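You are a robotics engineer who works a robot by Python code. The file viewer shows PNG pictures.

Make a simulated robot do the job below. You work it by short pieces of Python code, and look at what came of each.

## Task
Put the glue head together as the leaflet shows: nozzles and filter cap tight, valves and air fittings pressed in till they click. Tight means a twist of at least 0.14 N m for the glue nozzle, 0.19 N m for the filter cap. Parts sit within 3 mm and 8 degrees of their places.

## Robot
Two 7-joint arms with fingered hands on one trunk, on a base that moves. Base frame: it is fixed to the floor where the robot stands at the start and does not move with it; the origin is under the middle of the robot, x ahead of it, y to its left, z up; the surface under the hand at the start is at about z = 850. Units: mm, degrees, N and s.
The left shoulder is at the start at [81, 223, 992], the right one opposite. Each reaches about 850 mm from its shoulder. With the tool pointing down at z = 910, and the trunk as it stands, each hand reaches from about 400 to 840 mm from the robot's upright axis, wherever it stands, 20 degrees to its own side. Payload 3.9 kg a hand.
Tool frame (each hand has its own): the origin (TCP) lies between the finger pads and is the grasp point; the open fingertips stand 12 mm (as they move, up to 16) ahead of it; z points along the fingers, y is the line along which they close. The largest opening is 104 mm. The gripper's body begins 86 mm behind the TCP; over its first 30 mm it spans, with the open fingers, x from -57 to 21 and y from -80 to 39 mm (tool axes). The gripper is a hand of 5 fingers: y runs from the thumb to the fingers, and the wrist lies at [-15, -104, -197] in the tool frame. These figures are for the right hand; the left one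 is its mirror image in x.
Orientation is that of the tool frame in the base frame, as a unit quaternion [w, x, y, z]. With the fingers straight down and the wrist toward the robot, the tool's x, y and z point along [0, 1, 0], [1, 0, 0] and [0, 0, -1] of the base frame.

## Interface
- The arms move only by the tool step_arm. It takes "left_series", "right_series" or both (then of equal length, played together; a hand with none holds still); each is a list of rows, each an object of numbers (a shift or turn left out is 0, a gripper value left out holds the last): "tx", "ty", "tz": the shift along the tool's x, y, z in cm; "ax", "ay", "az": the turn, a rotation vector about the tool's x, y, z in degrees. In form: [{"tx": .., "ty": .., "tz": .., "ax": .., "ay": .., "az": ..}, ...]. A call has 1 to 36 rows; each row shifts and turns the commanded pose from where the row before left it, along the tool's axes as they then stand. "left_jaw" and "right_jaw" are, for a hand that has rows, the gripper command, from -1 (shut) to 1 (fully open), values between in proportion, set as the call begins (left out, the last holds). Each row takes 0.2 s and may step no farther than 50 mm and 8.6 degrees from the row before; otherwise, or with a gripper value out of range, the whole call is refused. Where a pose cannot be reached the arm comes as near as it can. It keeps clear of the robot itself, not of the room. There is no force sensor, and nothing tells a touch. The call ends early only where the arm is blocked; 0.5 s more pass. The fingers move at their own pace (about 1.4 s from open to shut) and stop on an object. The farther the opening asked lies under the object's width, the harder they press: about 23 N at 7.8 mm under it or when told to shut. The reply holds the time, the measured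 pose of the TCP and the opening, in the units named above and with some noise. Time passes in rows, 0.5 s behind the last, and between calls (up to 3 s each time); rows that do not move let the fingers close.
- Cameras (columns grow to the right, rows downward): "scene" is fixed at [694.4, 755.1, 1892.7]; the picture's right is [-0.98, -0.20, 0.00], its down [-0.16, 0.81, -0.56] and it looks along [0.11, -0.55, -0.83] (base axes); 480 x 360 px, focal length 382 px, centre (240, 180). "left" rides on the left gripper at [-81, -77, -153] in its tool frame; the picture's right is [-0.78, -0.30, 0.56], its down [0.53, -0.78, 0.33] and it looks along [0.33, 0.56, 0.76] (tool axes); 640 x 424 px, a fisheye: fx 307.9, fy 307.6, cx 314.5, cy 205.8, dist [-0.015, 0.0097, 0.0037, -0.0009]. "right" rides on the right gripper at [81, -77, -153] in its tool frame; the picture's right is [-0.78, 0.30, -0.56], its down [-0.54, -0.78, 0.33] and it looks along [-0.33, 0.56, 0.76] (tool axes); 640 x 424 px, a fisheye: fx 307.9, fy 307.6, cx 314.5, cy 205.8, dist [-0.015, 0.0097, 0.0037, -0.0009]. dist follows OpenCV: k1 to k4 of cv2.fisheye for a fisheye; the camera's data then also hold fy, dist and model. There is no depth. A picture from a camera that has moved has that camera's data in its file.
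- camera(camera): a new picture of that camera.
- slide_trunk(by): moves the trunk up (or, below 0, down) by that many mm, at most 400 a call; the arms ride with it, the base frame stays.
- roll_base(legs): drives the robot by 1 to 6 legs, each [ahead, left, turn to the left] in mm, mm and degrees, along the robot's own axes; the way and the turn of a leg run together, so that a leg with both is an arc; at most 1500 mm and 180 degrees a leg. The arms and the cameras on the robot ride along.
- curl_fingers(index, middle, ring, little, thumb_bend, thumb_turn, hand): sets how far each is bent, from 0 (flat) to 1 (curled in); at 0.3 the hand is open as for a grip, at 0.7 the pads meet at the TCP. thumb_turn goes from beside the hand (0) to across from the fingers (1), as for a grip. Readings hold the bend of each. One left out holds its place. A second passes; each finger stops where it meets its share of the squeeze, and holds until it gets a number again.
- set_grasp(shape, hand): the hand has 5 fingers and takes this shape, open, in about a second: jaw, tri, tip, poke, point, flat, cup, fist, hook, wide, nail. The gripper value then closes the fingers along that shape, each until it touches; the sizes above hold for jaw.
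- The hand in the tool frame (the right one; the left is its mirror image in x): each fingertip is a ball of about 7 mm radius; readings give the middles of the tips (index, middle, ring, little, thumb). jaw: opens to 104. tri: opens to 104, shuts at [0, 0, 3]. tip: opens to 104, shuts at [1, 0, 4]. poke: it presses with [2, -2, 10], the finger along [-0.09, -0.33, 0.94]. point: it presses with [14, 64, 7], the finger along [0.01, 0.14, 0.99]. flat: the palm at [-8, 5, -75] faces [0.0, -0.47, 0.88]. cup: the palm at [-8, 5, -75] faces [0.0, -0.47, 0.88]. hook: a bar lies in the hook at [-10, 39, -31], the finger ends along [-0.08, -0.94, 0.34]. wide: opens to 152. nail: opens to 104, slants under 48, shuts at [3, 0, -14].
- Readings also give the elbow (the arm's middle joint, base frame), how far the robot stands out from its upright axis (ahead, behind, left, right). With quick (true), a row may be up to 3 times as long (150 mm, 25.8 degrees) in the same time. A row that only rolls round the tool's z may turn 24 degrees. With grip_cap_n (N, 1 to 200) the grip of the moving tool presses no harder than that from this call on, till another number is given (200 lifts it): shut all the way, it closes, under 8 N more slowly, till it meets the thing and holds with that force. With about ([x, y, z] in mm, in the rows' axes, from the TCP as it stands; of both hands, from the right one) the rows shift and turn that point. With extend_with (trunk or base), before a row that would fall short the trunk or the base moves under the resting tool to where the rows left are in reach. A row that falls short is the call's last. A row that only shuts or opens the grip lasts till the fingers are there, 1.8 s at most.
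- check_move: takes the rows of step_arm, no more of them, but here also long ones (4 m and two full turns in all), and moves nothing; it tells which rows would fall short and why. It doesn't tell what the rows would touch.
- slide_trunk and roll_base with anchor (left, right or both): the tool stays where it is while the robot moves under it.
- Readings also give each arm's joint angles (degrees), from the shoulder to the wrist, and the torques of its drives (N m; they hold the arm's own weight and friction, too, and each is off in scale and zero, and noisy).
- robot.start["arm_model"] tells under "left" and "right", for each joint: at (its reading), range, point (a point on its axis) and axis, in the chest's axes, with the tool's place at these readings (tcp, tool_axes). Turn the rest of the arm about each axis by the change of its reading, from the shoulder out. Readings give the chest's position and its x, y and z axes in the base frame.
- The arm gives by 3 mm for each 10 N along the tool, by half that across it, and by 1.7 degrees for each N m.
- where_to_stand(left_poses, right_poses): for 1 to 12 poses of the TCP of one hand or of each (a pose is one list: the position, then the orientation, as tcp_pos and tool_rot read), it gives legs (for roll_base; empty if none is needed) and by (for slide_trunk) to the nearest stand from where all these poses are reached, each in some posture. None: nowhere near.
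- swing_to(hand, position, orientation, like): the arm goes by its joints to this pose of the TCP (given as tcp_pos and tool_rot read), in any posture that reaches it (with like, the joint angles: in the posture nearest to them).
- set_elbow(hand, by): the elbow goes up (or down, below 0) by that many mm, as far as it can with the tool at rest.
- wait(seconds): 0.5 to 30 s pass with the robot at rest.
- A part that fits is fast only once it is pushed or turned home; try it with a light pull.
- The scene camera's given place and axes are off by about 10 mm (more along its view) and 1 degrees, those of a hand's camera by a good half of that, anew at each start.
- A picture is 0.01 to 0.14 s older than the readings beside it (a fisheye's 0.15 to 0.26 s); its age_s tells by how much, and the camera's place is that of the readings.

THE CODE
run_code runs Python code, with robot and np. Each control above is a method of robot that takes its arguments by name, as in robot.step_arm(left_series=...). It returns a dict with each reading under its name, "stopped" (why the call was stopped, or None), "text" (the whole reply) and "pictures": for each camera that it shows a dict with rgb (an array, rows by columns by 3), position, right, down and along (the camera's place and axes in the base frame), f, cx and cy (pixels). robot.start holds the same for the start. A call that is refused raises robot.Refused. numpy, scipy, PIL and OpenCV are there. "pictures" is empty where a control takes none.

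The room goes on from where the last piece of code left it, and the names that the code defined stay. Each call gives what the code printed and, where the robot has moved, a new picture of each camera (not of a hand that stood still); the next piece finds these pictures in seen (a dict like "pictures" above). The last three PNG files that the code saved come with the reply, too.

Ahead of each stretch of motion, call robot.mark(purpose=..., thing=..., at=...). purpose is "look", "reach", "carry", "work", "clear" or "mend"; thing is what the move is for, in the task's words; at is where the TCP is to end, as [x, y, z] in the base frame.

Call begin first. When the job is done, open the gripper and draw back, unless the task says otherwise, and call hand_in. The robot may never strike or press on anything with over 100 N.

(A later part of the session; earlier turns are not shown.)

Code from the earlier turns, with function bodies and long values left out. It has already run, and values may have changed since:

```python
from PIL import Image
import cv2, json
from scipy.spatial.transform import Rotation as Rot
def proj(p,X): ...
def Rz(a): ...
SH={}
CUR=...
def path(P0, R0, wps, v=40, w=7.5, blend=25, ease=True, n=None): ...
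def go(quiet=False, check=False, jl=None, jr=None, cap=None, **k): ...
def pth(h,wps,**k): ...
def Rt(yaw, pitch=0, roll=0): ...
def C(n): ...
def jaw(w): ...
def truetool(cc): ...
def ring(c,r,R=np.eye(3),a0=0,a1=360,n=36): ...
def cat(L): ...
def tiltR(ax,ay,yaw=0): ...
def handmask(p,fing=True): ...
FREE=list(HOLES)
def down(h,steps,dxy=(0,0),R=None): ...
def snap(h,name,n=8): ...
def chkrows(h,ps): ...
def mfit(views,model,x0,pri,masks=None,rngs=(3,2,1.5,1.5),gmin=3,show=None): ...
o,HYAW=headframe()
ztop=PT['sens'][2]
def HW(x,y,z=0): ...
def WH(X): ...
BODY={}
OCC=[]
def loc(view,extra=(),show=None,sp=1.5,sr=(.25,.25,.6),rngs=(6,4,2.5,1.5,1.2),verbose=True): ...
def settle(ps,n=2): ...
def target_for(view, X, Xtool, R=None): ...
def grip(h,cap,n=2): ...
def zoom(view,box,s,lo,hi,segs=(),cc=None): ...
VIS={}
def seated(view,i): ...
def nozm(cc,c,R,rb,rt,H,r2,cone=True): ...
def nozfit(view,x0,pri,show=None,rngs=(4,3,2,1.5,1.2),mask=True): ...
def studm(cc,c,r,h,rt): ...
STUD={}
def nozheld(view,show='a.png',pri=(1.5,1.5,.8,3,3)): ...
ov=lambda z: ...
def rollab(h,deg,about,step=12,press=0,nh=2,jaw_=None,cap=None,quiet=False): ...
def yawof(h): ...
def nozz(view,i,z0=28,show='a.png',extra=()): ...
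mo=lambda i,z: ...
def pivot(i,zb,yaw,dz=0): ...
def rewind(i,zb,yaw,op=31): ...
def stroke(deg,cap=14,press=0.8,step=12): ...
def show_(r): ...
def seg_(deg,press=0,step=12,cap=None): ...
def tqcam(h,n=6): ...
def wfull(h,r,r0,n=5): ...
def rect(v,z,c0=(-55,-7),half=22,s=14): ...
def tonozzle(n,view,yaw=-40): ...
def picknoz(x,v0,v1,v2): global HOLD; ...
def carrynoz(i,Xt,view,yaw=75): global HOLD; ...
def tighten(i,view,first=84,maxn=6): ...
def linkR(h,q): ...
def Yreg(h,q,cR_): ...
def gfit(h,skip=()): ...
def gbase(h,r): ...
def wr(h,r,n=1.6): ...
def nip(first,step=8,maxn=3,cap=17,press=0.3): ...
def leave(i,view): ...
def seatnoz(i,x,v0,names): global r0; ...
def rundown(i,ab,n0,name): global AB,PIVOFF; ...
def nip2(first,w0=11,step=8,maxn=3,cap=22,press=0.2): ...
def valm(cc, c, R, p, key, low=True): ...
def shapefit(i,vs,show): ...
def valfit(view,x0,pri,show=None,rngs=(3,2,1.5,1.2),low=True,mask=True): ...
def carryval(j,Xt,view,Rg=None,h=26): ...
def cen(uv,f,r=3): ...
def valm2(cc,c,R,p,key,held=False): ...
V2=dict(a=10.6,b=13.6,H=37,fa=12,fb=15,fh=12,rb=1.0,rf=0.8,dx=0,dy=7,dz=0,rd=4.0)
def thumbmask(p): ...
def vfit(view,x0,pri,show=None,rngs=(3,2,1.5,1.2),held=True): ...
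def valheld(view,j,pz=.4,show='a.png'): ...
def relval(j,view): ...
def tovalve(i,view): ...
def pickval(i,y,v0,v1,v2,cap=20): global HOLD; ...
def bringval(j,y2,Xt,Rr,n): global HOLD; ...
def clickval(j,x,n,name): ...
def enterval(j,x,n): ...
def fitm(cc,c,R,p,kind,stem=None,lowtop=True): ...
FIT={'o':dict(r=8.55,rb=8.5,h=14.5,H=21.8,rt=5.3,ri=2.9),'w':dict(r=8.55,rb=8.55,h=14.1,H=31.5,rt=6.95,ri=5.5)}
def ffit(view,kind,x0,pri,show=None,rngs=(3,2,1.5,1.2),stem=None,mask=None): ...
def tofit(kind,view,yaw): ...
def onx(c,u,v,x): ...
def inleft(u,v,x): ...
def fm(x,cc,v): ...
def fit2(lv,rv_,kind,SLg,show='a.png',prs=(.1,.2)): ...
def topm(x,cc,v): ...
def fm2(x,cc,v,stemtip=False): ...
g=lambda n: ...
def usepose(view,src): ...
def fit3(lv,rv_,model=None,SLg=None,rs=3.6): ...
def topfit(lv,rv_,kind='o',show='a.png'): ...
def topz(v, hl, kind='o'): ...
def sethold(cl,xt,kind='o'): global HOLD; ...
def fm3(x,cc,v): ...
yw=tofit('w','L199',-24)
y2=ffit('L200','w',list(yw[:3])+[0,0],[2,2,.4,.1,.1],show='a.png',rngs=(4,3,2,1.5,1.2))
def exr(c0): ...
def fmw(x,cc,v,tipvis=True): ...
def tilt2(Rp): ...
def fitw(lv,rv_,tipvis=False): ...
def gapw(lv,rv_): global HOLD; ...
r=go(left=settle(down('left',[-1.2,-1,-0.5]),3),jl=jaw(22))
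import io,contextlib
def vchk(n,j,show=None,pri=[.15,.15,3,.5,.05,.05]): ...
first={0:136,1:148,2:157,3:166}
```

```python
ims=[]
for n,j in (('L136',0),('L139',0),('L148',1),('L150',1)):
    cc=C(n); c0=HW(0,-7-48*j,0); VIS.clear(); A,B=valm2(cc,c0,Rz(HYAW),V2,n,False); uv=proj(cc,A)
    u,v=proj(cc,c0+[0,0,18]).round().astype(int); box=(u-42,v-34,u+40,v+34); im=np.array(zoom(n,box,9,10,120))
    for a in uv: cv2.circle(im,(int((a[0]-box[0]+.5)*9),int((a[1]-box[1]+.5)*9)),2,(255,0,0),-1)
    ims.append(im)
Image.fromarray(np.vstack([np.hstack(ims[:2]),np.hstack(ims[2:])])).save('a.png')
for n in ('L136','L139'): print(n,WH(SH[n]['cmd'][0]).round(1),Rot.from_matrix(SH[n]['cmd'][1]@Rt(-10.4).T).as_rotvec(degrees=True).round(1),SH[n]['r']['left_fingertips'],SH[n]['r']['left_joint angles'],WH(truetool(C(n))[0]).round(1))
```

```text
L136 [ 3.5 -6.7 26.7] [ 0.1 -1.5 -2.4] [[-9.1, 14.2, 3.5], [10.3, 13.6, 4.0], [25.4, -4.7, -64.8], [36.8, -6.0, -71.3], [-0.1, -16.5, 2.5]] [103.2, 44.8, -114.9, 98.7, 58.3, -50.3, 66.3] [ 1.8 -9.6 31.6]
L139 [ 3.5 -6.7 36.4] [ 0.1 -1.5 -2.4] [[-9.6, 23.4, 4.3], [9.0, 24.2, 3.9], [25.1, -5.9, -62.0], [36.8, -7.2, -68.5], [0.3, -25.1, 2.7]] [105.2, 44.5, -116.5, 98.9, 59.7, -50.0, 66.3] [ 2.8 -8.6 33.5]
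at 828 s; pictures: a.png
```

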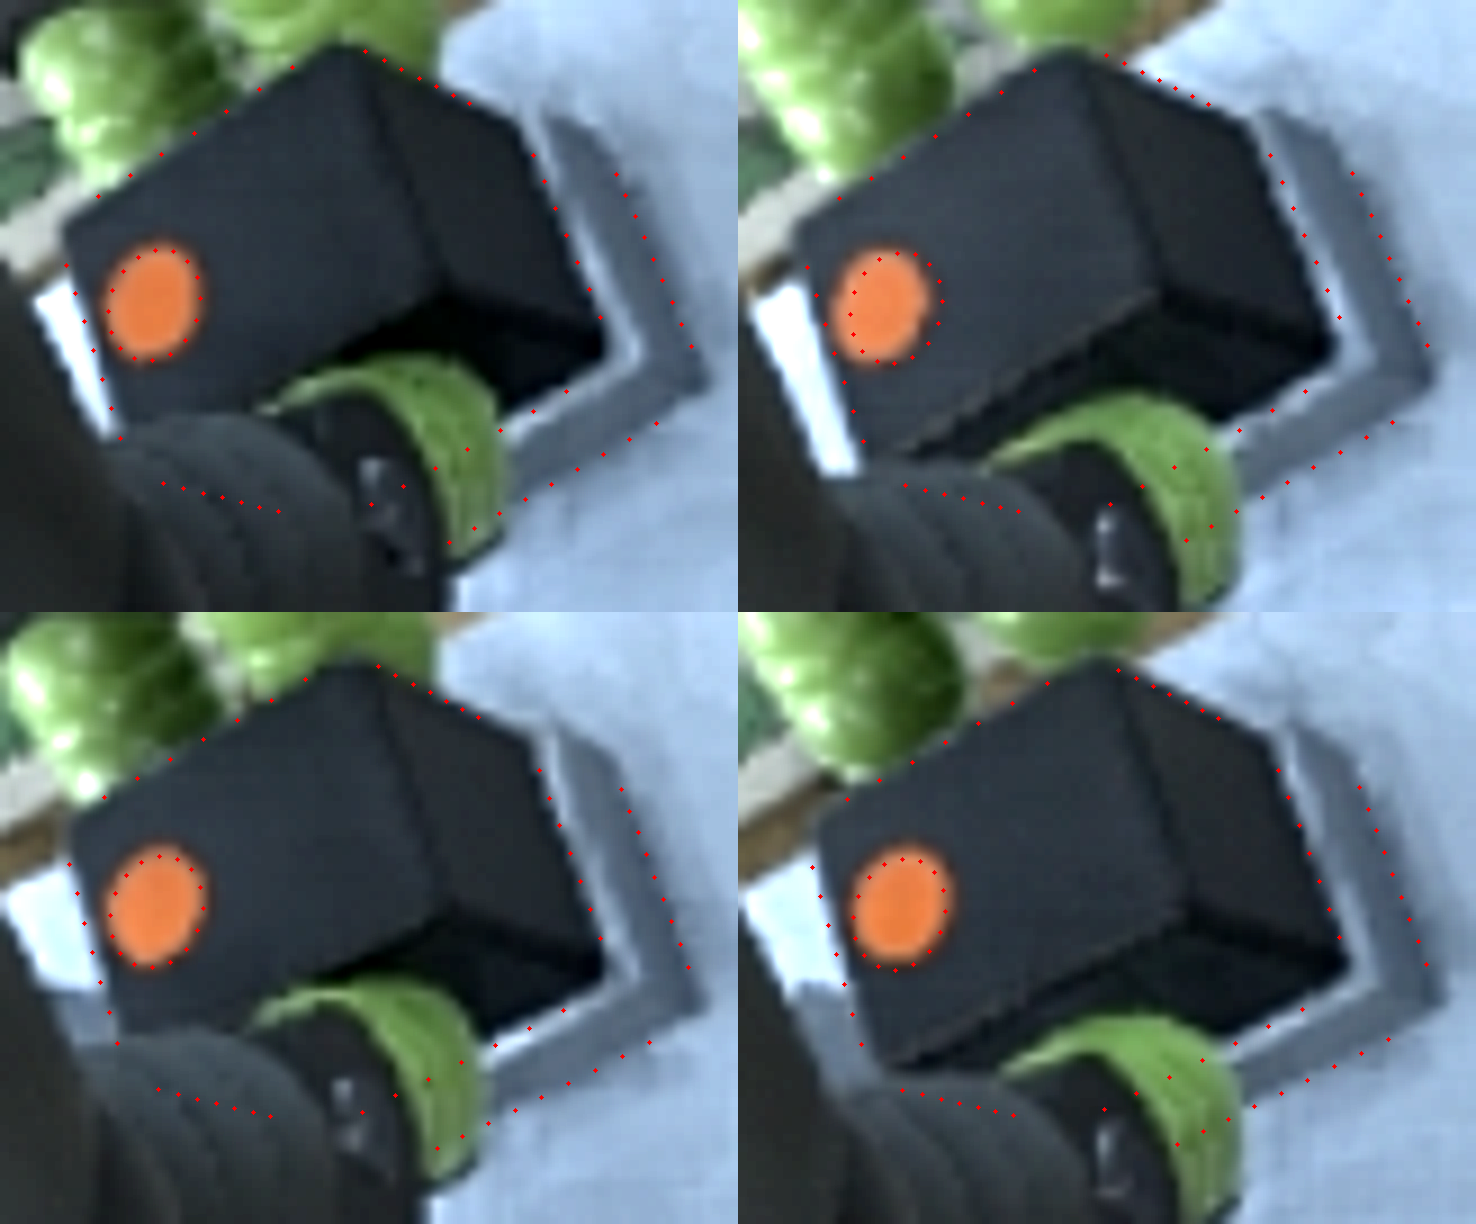

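```python
FREE.remove('fB'); OCC.append((HW(0,-192,0),10,ztop,ztop+31))
P,R=CUR['left']; Rg=Rt(-10.6); Pg=HW(2.0,-7.2,36.2)
robot.mark(purpose='mend',thing='valve 1',at=Pg.round().tolist())
ps=down('left',[-5,-9,-13])
ps+=path(ps[-1][0],R,[(np.r_[P[:2],ztop+72],R),(HW(0,-150,84),Rg),(HW(1,-40,84),Rg),(HW(2,-8,78),Rg),(Pg+[0,0,30],Rg)],v=26,blend=12)
print(np.array([WH(p[0]) for p in ps]).round(1))
t=chkrows('left',ps+[(Pg,Rg),(Pg-[0,0,12],Rg)]).split('left fingertips')[0]; print(t)
```

```text
[[   0.9 -194.4   21.3]
 [   0.9 -194.4   30.3]
 [   0.9 -194.4   43.3]
 [   0.9 -194.4   55.3]
 [   0.8 -186.8   73.3]
 [   0.3 -164.5   80.1]
 [   0.1 -141.2   83.9]
 [   0.3 -117.3   84. ]
 [   0.5  -93.5   84. ]
 [   0.7  -69.6   84. ]
 [   1.   -45.7   83.8]
 [   1.6  -22.2   80.7]
 [   2.    -8.6   73.8]
 [   2.    -7.2   66.2]]
every row is in reach
at 828 s; pictures: scene
```

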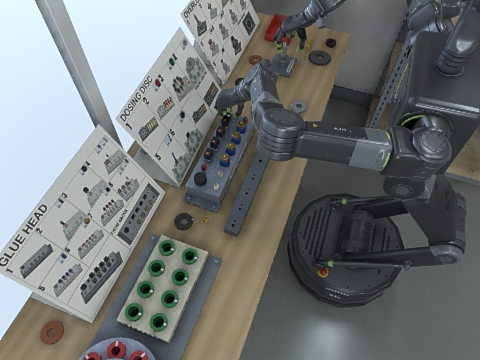

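```python
robot.mark(purpose='clear',thing='white air fitting',at=ps[3][0].round().tolist())
r=go(left=ps[:3],quiet=True)
robot.mark(purpose='mend',thing='valve 1',at=Pg.round().tolist())
r=go(left=settle(ps[3:]),jl=jaw(35)); print(r['left_fingertips'])
snap('left','L212',12); cl=loc('L212',show='c.png')
for j in range(4): print(j,vchk('L212',j,show='a.png' if j==0 else ('b.png' if j==1 else None)))
```

```text
left P [922.   59.4 968.4] err [-2.8 -0.2 -2.6] rerr [ 0.1 -0.1  0.3] w 32.9 q [106.2, 45.0, -112.6, 98.9, 64.3, -55.3, 63.8] tq [14.1, -2.08, 7.03, -1.69, -0.56, 0.27, 0.08] elb [654.6, 335.7, 1234.3]
t 831.5 stopped None chest [311.9, -57.9, 1182.2]
[[-8.0, 23.5, 4.0], [9.5, 23.7, 3.9], [24.7, -6.8, -55.9], [35.9, -7.6, -61.5], [-0.2, -26.4, 3.3]]
loc L212 78 / 78 rms 0.12 vd [ 0.65  0.65 -0.64  0.05  0.08 -0.1 ] off [-2.62  0.37 -3.53] [0.23 0.04 0.25]
0 ("[('L212', 60, 60)]", array([-0.09, -6.94,  1.14]))
1 ("[('L212', 53, 53)]", array([ 0.38, -7.52, -0.82]))
2 ("[('L212', 51, 53)]", array([-0.05, -7.62,  0.1 ]))
3 ("[('L212', 76, 76)]", array([ 0.04, -7.11,  0.48]))
at 832 s; pictures: scene, left, c.png, a.png, b.png
```

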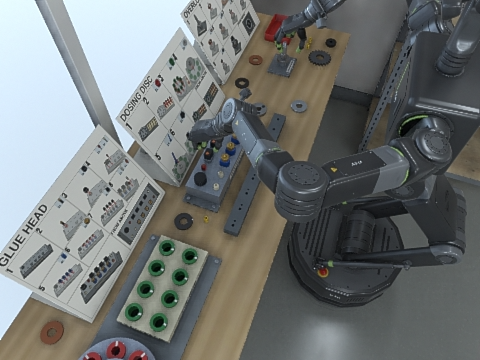

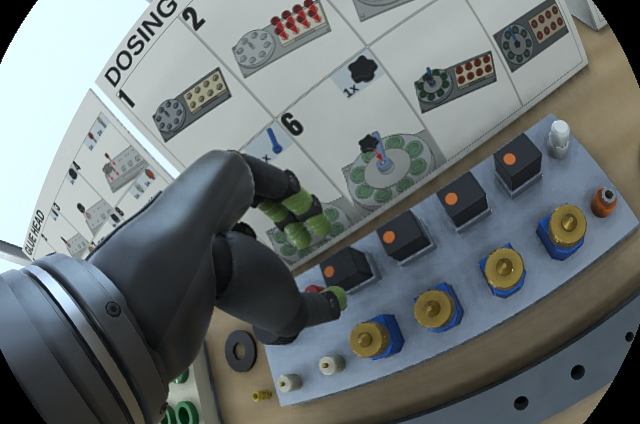

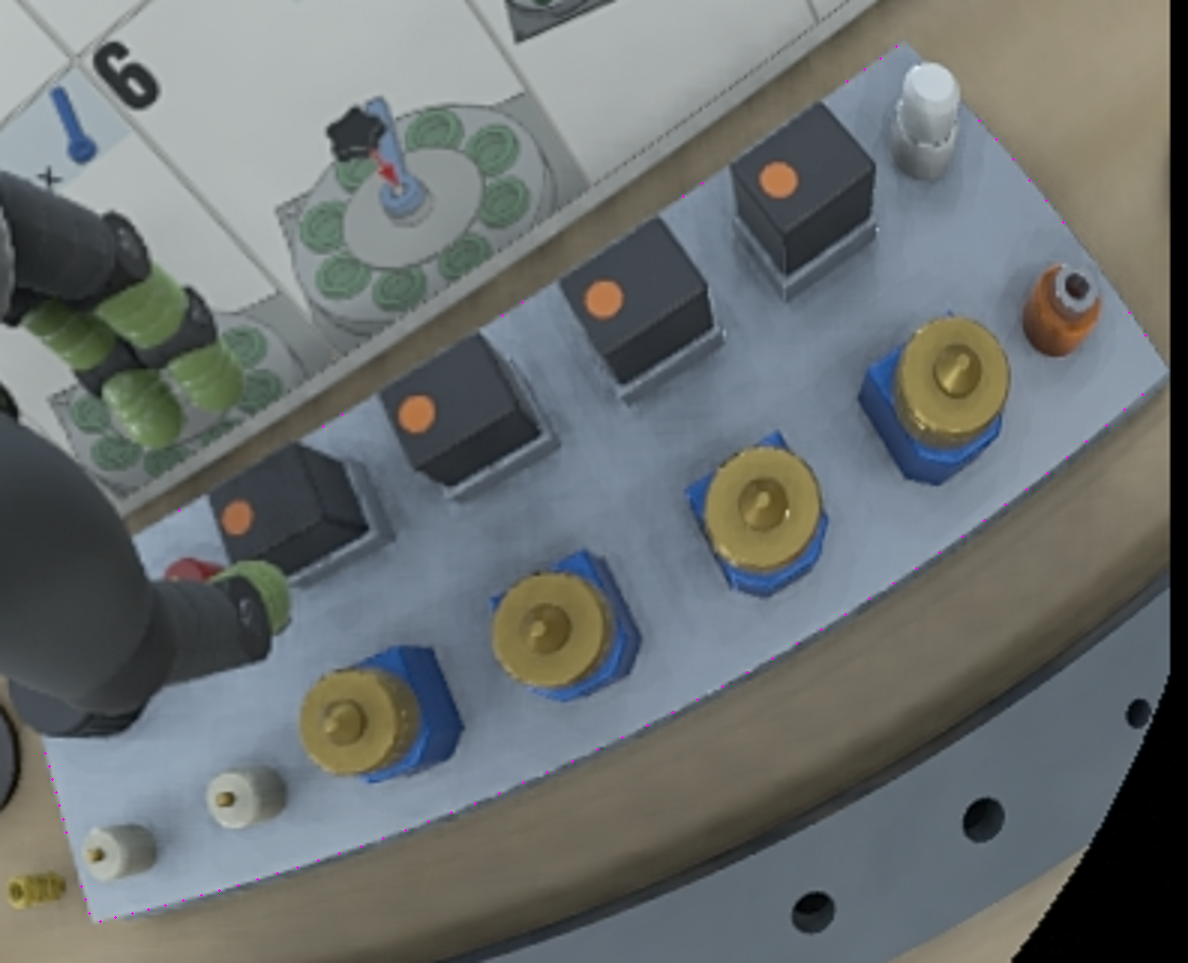

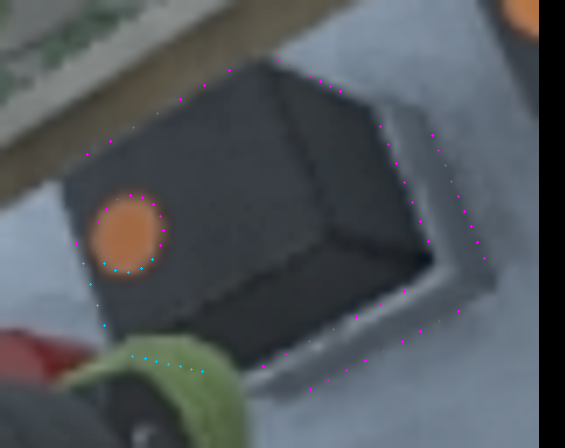

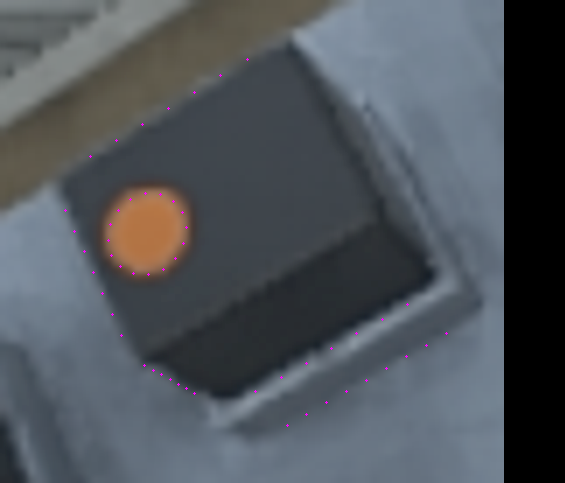

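```python
T=target_for('L212',HW(0,-7,1.0),[1.2,-1.0,32.0]); print(WH(T).round(1))
T=0.5*(T+Pg)
robot.mark(purpose='mend',thing='valve 1',at=T.round().tolist())
r=go(left=settle(pth('left',[(T+[0,0,14],Rg),(T,Rg)],v=10,blend=4)))
snap('left','L213'); c=loc('L213',sp=.6); Pt,Rr=truetool(c); print('valve in tool',(Rr.T@(HW(0,-7,1.0)-Pt)).round(2),vchk('L213',0),wr('left',r).round(1))
```

```text
[ 3.6 -8.1 36.5]
left P [923.8  58.9 938.4] err [-1.7 -0.1 -2.8] rerr [ 0.1 -0.1  0.3] w 32.9 q [102.6, 44.5, -113.0, 98.0, 60.5, -53.3, 65.9] tq [15.08, -1.18, 6.88, -0.71, -0.57, 0.32, 0.02] elb [660.0, 335.9, 1221.3]
t 833.0 stopped None chest [311.9, -57.9, 1182.1]
loc L213 68 / 68 rms 0.11 vd [ 0.51 -0.5   0.19  0.1  -0.06 -0.07] off [-1.63 -0.21 -2.46] [ 0.19 -0.15  0.26]
valve in tool [ 1.03 -1.32 32.9 ] ("[('L213', 49, 49)]", array([-0.13, -6.88,  1.17])) [ 0.   0.7  0.5 -0. ]
at 833 s; pictures: scene, left
```

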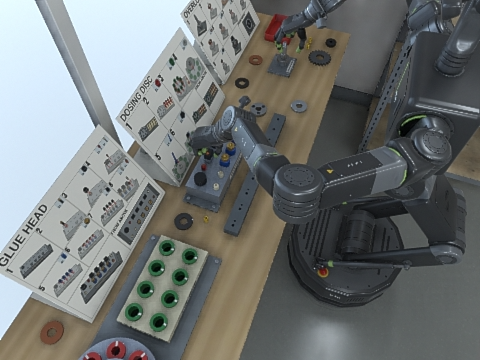

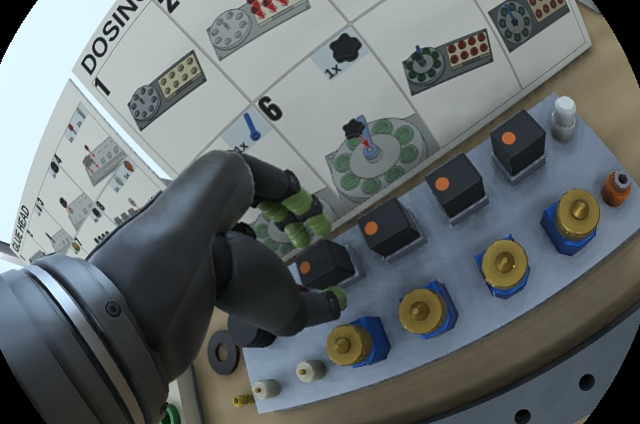

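```python
r=grip('left',20)
robot.mark(purpose='work',thing='valve 1',at=(CUR['left'][0]-[0,0,4]).round().tolist())
r=go(left=settle(down('left',[2.5,2.5,2.5,2,2,2]))); print(r['left_fingertips'],wr('left',r).round(1))
snap('left','L214'); c=loc('L214',sp=.6); print(vchk('L214',0,show='a.png'))
```

```text
tips [-9.4, 14.1, 4.4] [8.7, 15.5, 4.5] [-0.3, -16.5, 2.8] w 13.9 (array([0.76, 0.47]), 17.0, 3.9)
left P [921.9  57.9 937.9] err [-3.6 -1.1 10.2] rerr [-0.1 -0.7  0.3] w 14.1 q [104.2, 44.2, -114.9, 98.3, 60.4, -52.2, 67.2] tq [6.54, -1.59, 0.84, 0.22, 0.63, -0.33, -0.13] elb [657.5, 335.8, 1222.0]
t 836.5 stopped None chest [312.1, -58.6, 1178.0]
[[-9.4, 14.1, 4.4], [8.7, 15.5, 4.5], [25.3, -4.6, -65.0], [36.6, -4.7, -71.2], [-0.1, -15.9, 3.2]] [  0.5   0.7 -15.3   0. ]
loc L214 68 / 68 rms 0.13 vd [ 0.87  0.05 -0.76  0.11 -0.12 -0.01] off [-2.15 -1.49  9.2 ] [ 0.05 -0.88  0.28]
("[('L214', 35, 35)]", array([ 0.11, -7.21, -0.16]))
at 837 s; pictures: scene, left, a.png
```

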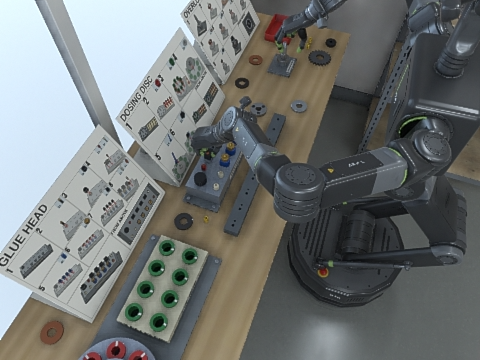

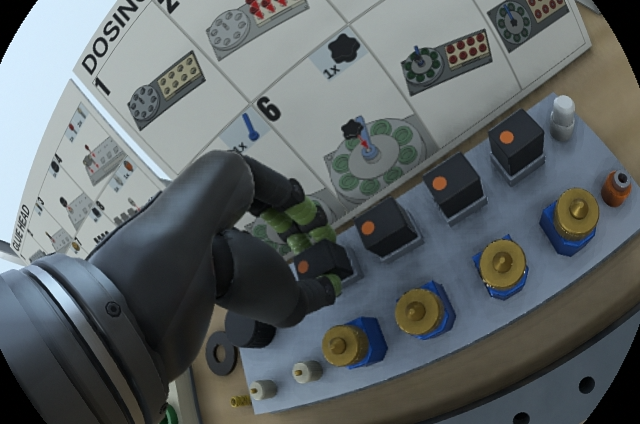

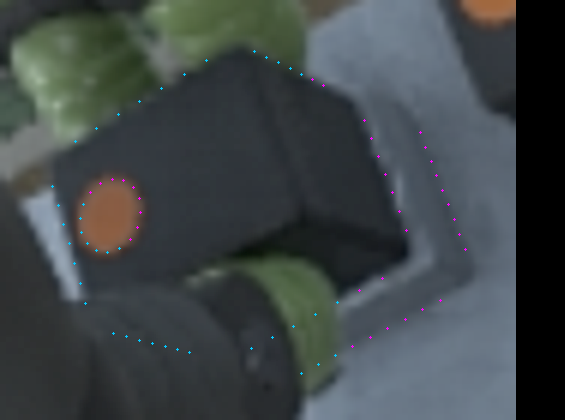

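```python
robot.mark(purpose='clear',thing='valve 1',at=(CUR['left'][0]+[0,0,12]).round().tolist())
r=go(left=down('left',[-4,-3.5,-2]),quiet=True)
r=go(left=settle(down('left',[-1.2,-1,-0.5]),3),jl=jaw(35)); print(r['left_fingertips'],wr('left',r).round(1))
snap('left','L215',12); c=loc('L215',sp=.6)
for j in range(4): print(j,vchk('L215',j,show='a.png' if j==0 else None))
```

```text
left P [922.5  59.4 937.6] err [-3.   0.4 -2.3] rerr [ 0.1 -0.1  0.4] w 32.8 q [104.5, 44.3, -114.7, 98.5, 61.3, -52.8, 66.5] tq [14.77, -1.16, 6.97, -1.37, -0.53, 0.37, -0.04] elb [658.0, 333.6, 1219.7]
t 839.0 stopped None chest [314.0, -58.6, 1177.7]
[[-8.7, 24.7, 5.3], [8.6, 24.3, 4.8], [25.0, -7.7, -55.8], [36.8, -9.2, -63.6], [0.1, -25.9, 2.9]] [-0.2 -0.1  0.1  0.1]
loc L215 67 / 67 rms 0.12 vd [ 0.52 -0.42 -0.27  0.06  0.06 -0.04] off [-2.24 -0.39 -2.75] [ 0.19 -0.03  0.25]
0 ("[('L215', 47, 47)]", array([ 0.07, -7.14,  0.28]))
1 ("[('L215', 53, 53)]", array([ 0.34, -7.42, -0.32]))
2 ("[('L215', 49, 53)]", array([-0.05, -7.51,  0.49]))
3 ("[('L215', 72, 76)]", array([ 0.11, -6.98,  0.56]))
at 839 s; pictures: scene, left, a.png
```

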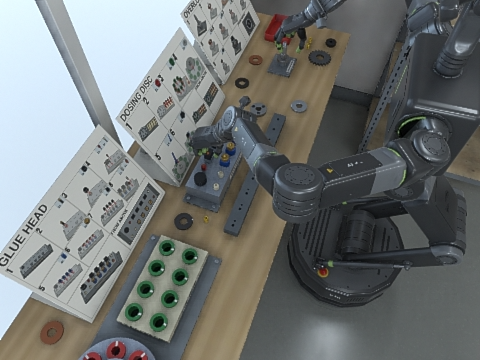

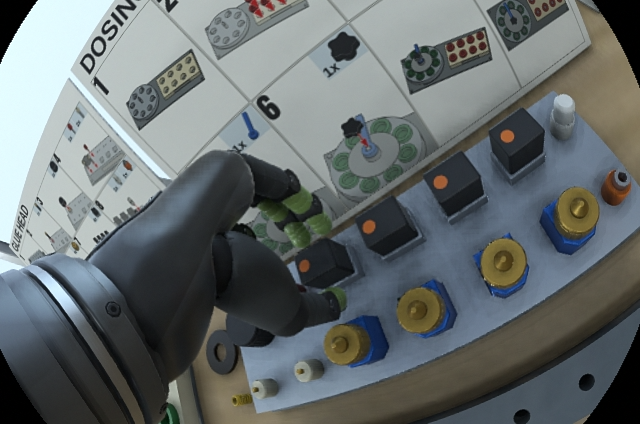

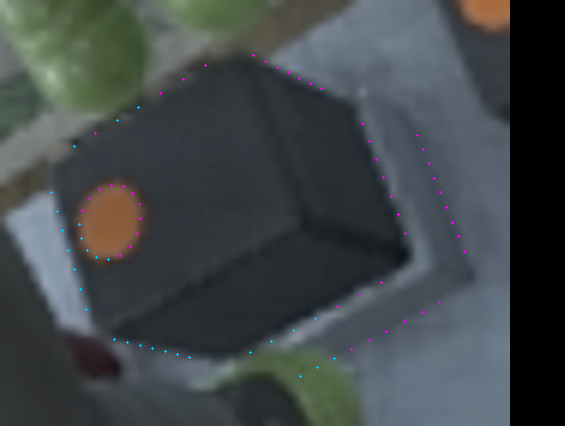

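```python
P,R=CUR['left']; Pe=HW(-125,135,135); Re=Rt(0)
robot.mark(purpose='clear',thing='glue head',at=Pe.round().tolist())
ps=down('left',[-5,-10,-15])
ps+=path(ps[-1][0],R,[(np.r_[P[:2],ztop+95],R),(Pe,Re)],v=30,blend=18)
t=chkrows('left',ps).split('left fingertips')[0]; print(t)
if t.startswith('every'):
    r=go(left=settle(ps))
    snap('left','L216',12); cl=loc('L216'); snap('right','R78',12); snap('scene','S15',10)
    Image.fromarray(SH['L216']['rgb']).resize((1600,1060),Image.LANCZOS).save('a.png')
    Image.fromarray(np.hstack([np.array(Image.fromarray(SH[n]['rgb'] if n in SH else robot.start['pictures']['scene']['rgb']).resize((960,720),Image.LANCZOS)) for n in ('start','S15')])).save('b.png')
```

```text
every row is in reach

left P [ 823.9  221.7 1039.1] err [-1.8 -0.8 -0.7] rerr [0. 0. 0.] w 32.8 q [120.5, 77.8, -110.6, 120.5, 69.2, -70.6, 55.0] tq [7.82, -6.08, 6.48, -1.14, -0.67, 0.52, 0.08] elb [512.1, 456.3, 1213.8]
t 842.8 stopped None chest [313.5, -56.4, 1179.5]
loc L216 87 / 88 rms 0.13 vd [ 0.74  0.44 -0.99  0.13  0.07 -0.1 ] off [-1.37 -0.47 -2.14] [ 0.08  0.18 -0.02]
at 843 s; pictures: scene, left, a.png, b.png
```

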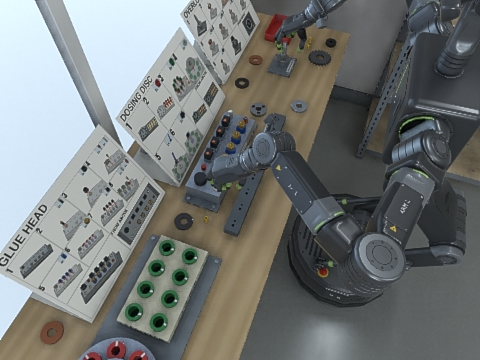

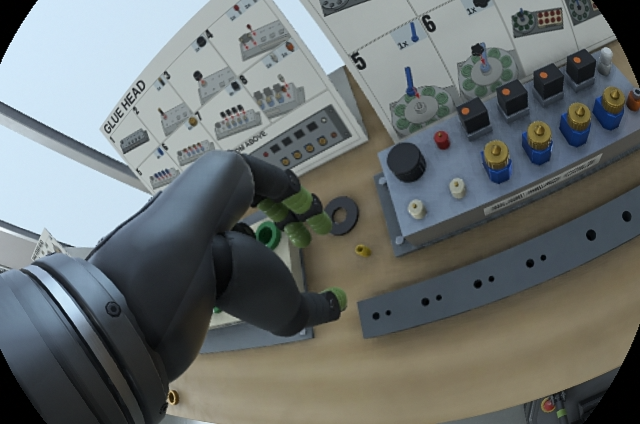

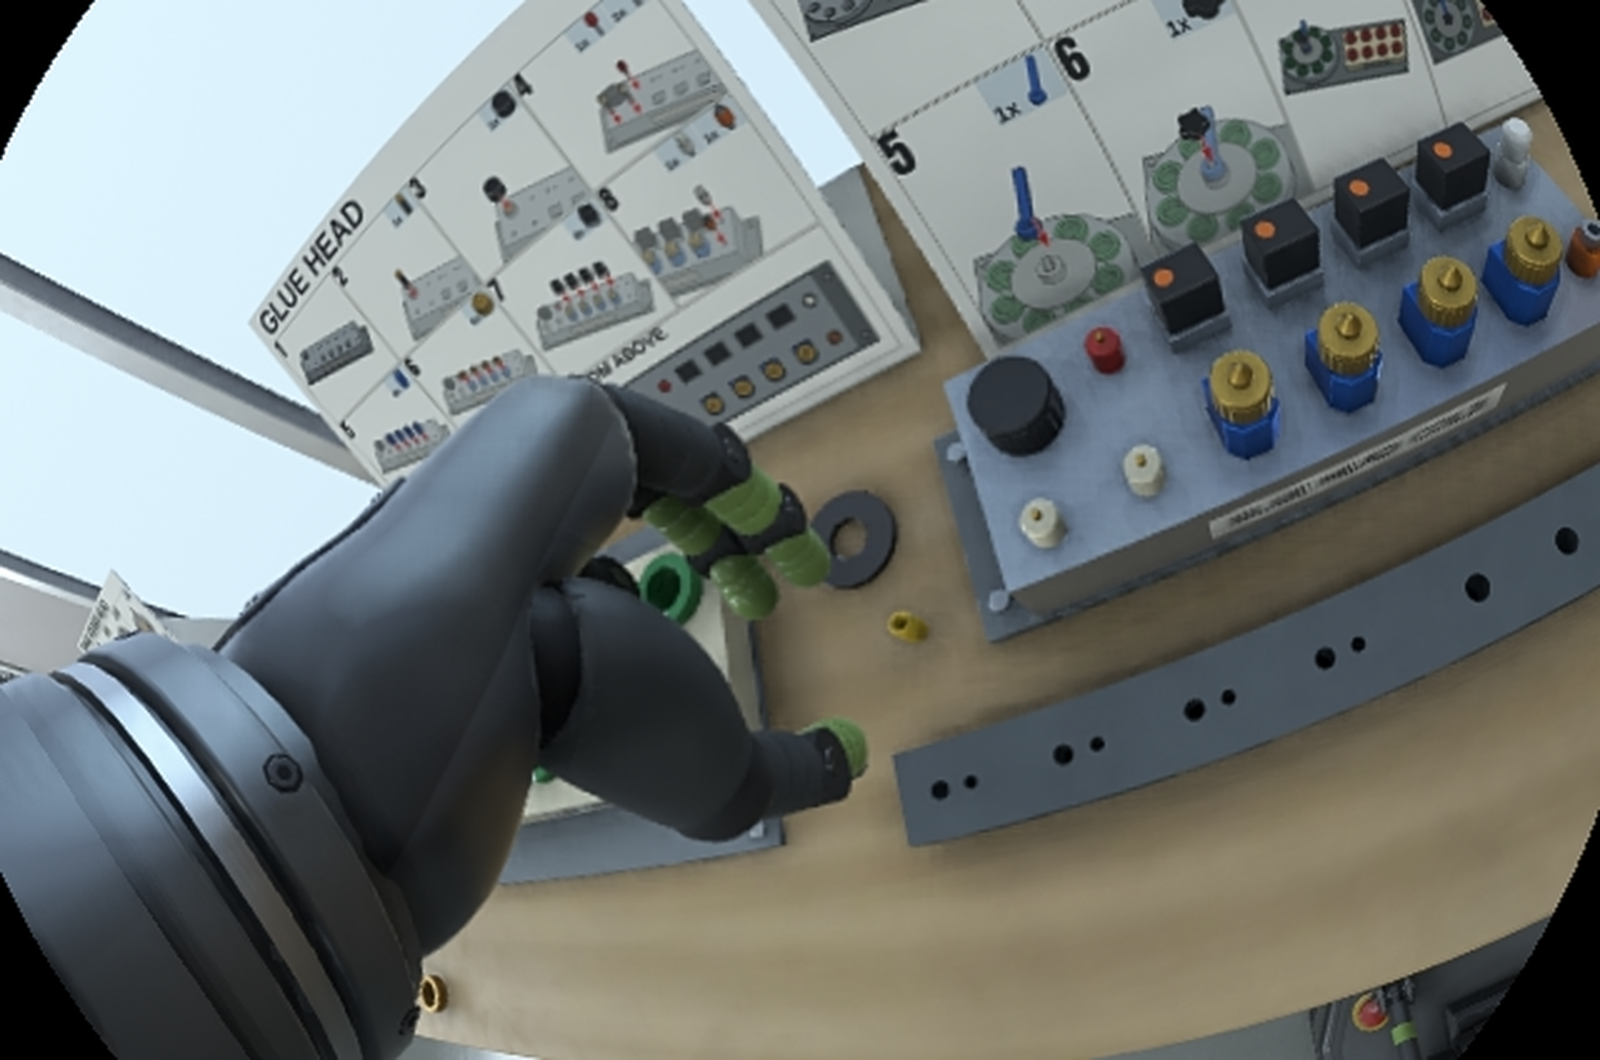

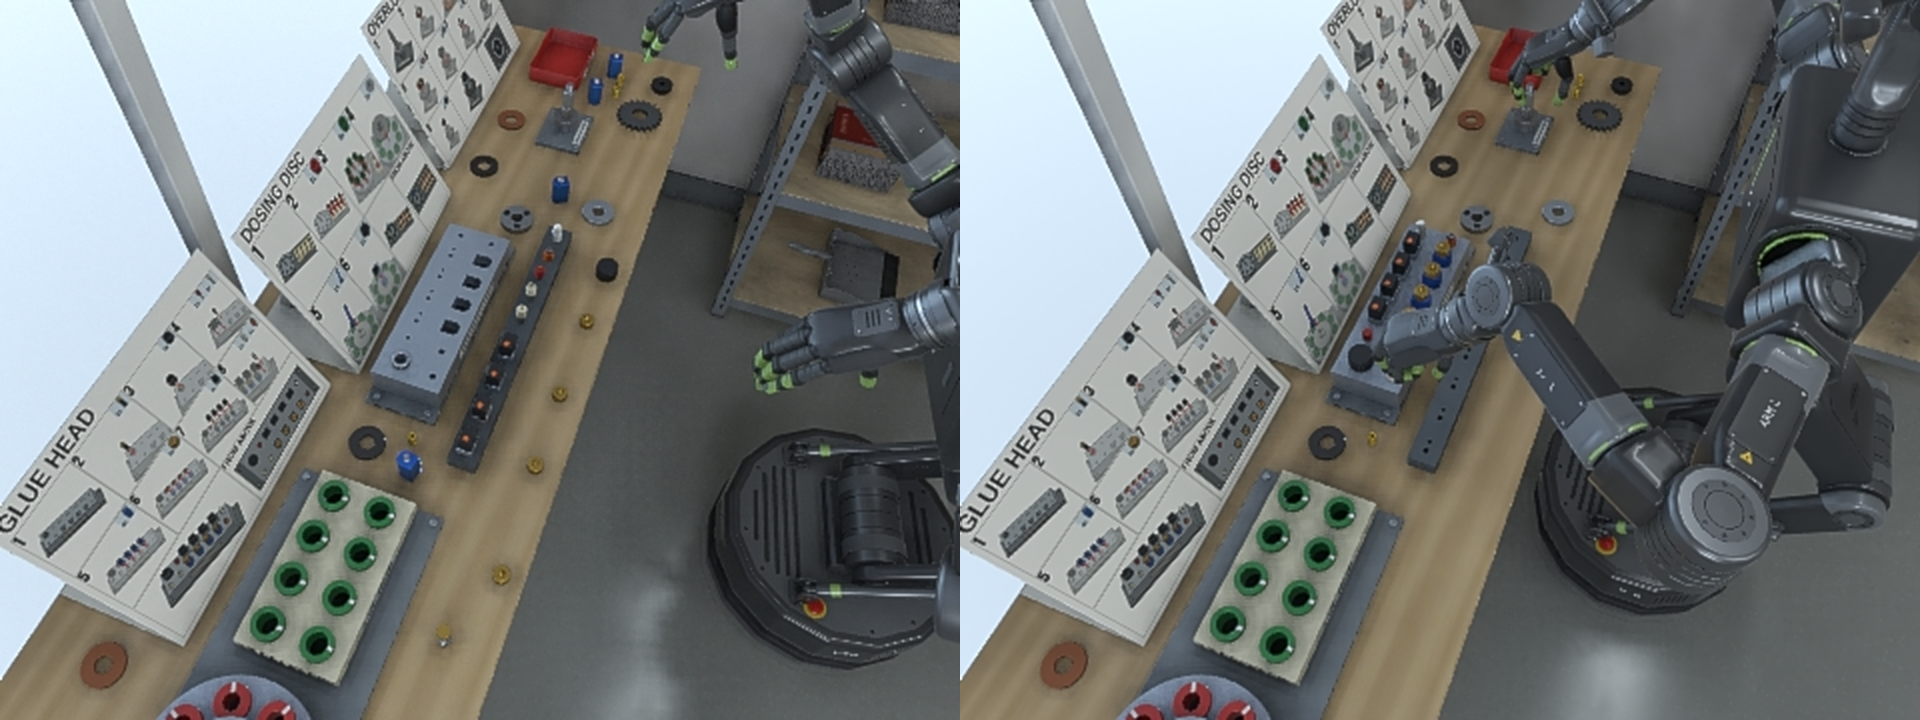

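```python
vs=['L212','L213','L215','L216']
def q(f,*a,**k):
    with contextlib.redirect_stdout(io.StringIO()): return f(*a,**k)
usepose('R78','R68'); loc('R78',sp=2,sr=(.4,.4,.5))
for kind,hl in (('o',HW(-55,-192,0)),('w',HW(0,-192,0))):
    x=mfit(['L212','L215','R78']+(['L211'] if kind=='w' else ['L211','L203']),lambda x,cc,v: fitm(cc,x[:3],tiltR(x[3],x[4]),FIT[kind],kind),list(hl)+[0,0],[1,1,2,2,2],rngs=(2.5,2,1.5,1.2),show='a.png' if kind=='o' else 'b.png'); print(kind,WH(x[:3]).round(2),x[3:].round(1))
for j in range(4):
    VIS.clear(); x=q(mfit,vs,lambda x,cc,v: valm2(cc,x[:3],tiltR(x[4],x[5],x[3]),V2,v,False),list(HW(0,-7-48*j,0))+[HYAW,0,0],[1,1,3,2,1,1],masks={v:(BODY['left']>0)|handmask(SH[v]) for v in vs},rngs=(3,2,1.5,1.2),gmin=2) if j else q(mfit,['L215','L216'],lambda x,cc,v: valm2(cc,x[:3],tiltR(x[4],x[5],x[3]),V2,v,False),list(HW(0,-7,0))+[HYAW,0,0],[1,1,3,2,1,1],masks={v:(BODY['left']>0)|handmask(SH[v]) for v in vs},rngs=(3,2,1.5,1.2),gmin=2)
    print('valve',j+1,(WH(x[:3])+[0,48*j,0]).round(2),x[3:].round(1))
for i in range(4):
    s=STUD[i][:3].copy(); s[2]=ztop+24
    try:
        x=q(nozfit,vs,list(s)+[0,0],[1,1,3,1.5,1.5]); print('nozzle',i+1,(WH(x[:3])+[0,48*i,0]).round(2),x[3:].round(1))
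    except Exception as e: print(e)
```

```text
shift 0.89 0.52
loc R78 39 / 39 rms 0.12 vd [ 3.11  2.43 -4.19  0.23  0.45 -0.07] off [ 3.2   0.72 -3.24] [0.18 0.64 0.32]
[('L212', 60, 60), ('L215', 59, 59), ('R78', 60, 60), ('L211', 60, 60), ('L203', 60, 60)]
o [ -54.81 -191.92    0.91] [0.2 0.6]
[('L212', 60, 62), ('L215', 62, 62), ('R78', 48, 49), ('L211', 60, 61)]
w [  -0.36 -191.88    0.57] [-0.   0.7]
valve 1 [-0.24 -7.44  0.62] [-10.1  -0.1   0.6]
valve 2 [ 0.03 -7.43  0.59] [-10.4   0.8   0.2]
valve 3 [ 0.04 -7.06  0.35] [-10.6   1.1  -0.3]
valve 4 [ 0.25 -7.28  0.1 ] [-10.4  -0.2   0.4]
nozzle 1 [-54.66  -7.3   24.48] [ 0.3 -0.7]
nozzle 2 [-55.08  -6.79  24.94] [-0.1 -0.8]
nozzle 3 [-54.61  -7.35  25.08] [-1.5 -2.5]
nozzle 4 [-55.12  -6.87  24.81] [-2.1  0.3]
at 843 s; pictures: a.png, b.png
```

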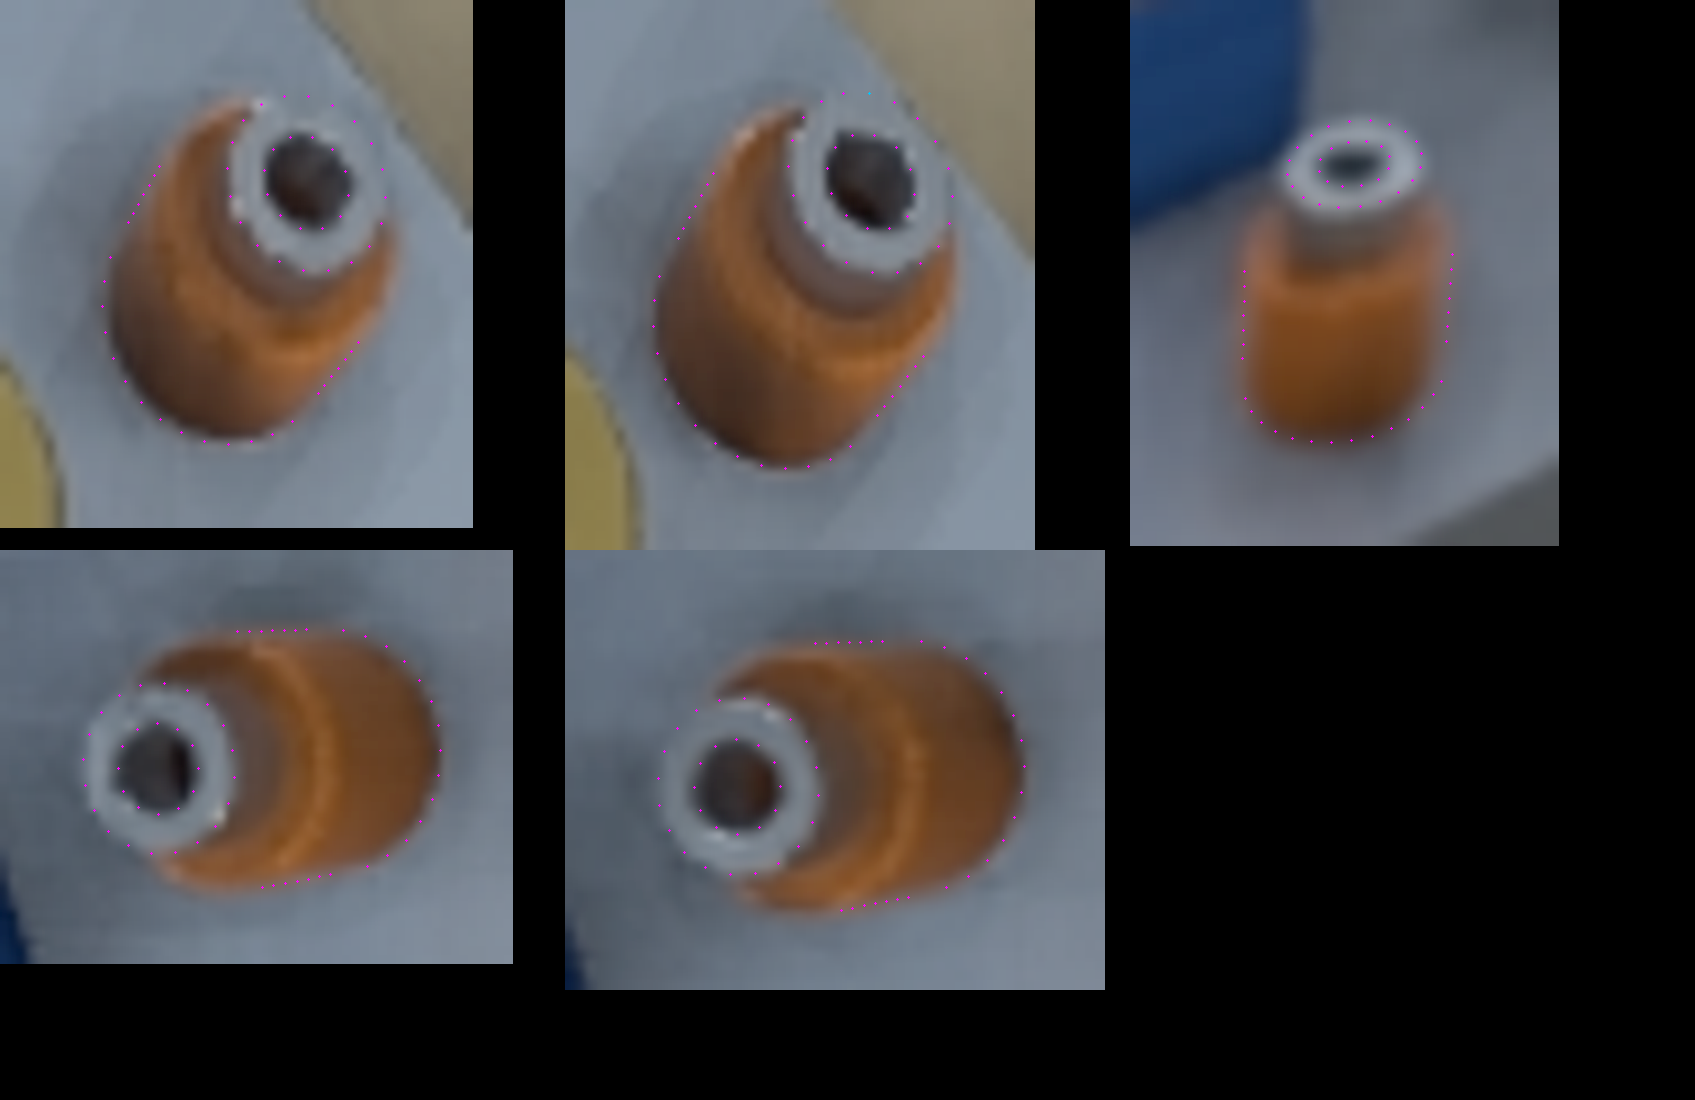

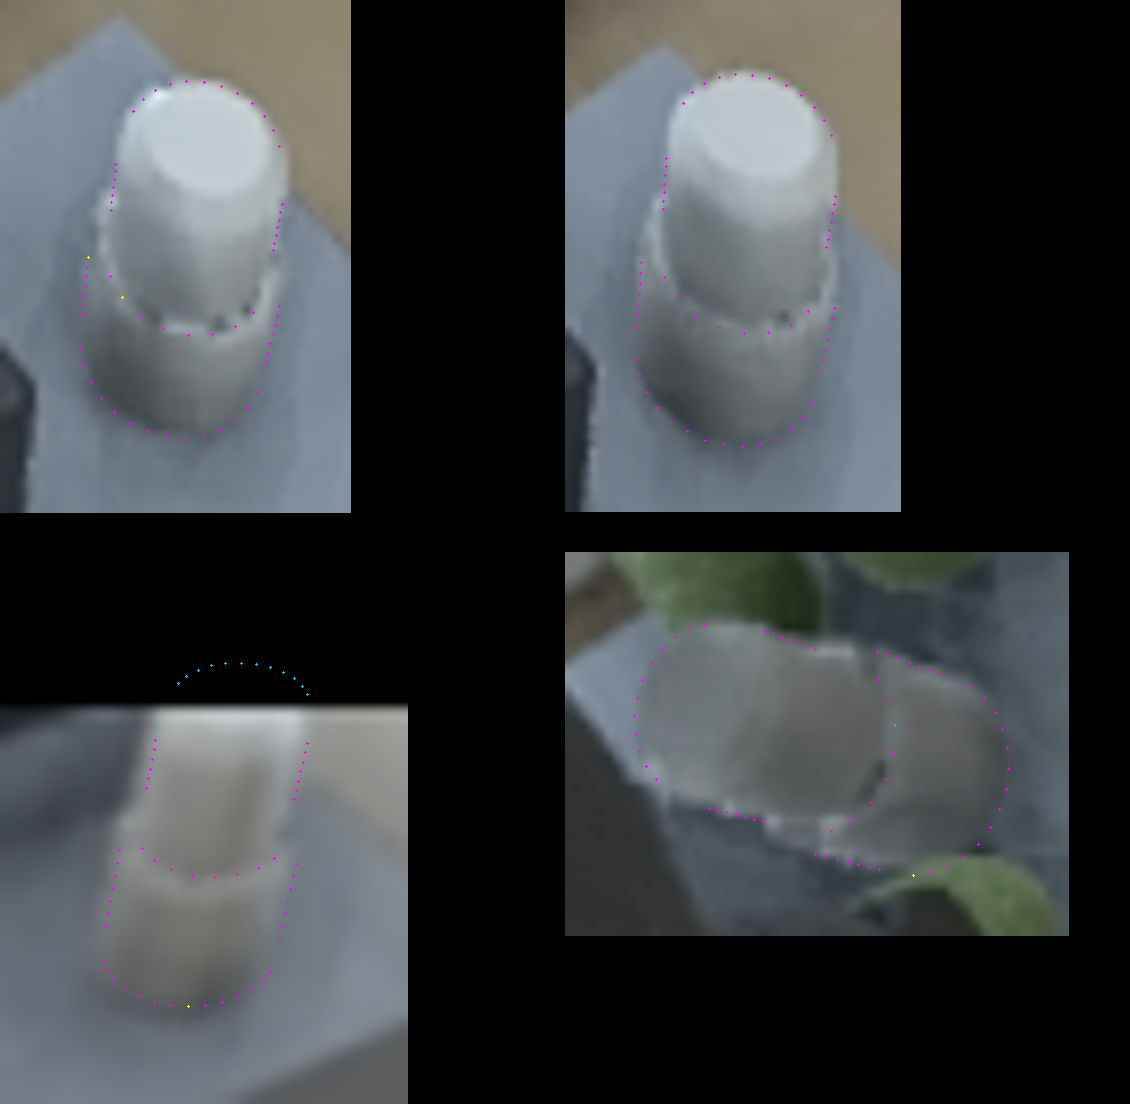

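```python
hl=HW(0,-192,0)
def collar(x,cc,v):
    vv=cc['position']-x[:3]; az=np.degrees(np.arctan2(vv[1],vv[0])); return cat([ring(x[:3],7.2,np.eye(3),az-35,az+35,12)])
# profile along the white fitting's near side in the right views, as a function of height
from scipy.ndimage import map_coordinates
def prof(v,c0,rad,zs,span=22):
    cc=C(v); vv=cc['position']-c0; az=np.arctan2(vv[1],vv[0]); g=SH[v]['rgb'].astype(float).mean(2); out=[]
    for z in zs:
        a=az+np.radians(np.linspace(-span,span,9)); P=c0+np.stack([rad*np.cos(a),rad*np.sin(a),0*a+z],-1); uv=proj(cc,P)
        out.append(map_coordinates(g,[uv[:,1],uv[:,0]],order=3).mean())
    return np.array(out)
zs=np.arange(11,19.01,.1)
for v in ('R72','R73','R74','R75','R76','R77','R78'):
    p=prof(v,hl,7.3,zs); d=np.gradient(np.gradient(p)); print(v,'collar line z',zs[5+np.argmax(d[5:-5])].round(1),end=' | ')
print()
for v in ('L206','L207','L208','L209','L210','L211'):
    p=prof(v,hl,7.3,zs); d=np.gradient(np.gradient(p)); print(v,'collar',zs[5+np.argmax(d[5:-5])].round(1),'min',zs[np.argmin(p)].round(1),'F',wr('left',SH[v]['r'])[2].round(1))
# in the rack: collar height above the rack's top
print([ (k,globals()[k]) for k in ('RR','RD_') if k in globals() and np.size(globals()[k])<12])
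for v,cw in (('L199',yw[:3]),('L200',y2[:3])):
    c0=np.r_[cw[:2],876.0]; p=prof(v,c0,7.3,zs); d=np.gradient(np.gradient(p)); print(v,'collar above z=876',zs[5+np.argmax(d[5:-5])].round(1))
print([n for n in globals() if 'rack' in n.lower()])
```

```text
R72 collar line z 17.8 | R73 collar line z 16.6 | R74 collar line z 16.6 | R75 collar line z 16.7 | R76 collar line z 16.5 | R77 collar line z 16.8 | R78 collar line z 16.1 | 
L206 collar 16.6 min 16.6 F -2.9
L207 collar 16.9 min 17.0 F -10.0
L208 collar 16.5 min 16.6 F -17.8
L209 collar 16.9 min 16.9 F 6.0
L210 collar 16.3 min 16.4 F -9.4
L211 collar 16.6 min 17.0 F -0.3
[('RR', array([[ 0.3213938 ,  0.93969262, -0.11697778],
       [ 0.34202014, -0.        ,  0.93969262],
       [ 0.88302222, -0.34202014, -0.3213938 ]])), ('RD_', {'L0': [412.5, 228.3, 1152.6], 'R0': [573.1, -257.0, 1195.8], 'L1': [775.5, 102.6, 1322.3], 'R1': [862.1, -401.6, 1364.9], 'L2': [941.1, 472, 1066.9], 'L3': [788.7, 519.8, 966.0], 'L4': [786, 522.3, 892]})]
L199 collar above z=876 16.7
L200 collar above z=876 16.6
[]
at 843 s; pictures: none, as the robot has not moved
```

Request:
hand_in()

```text
Handed in.
```

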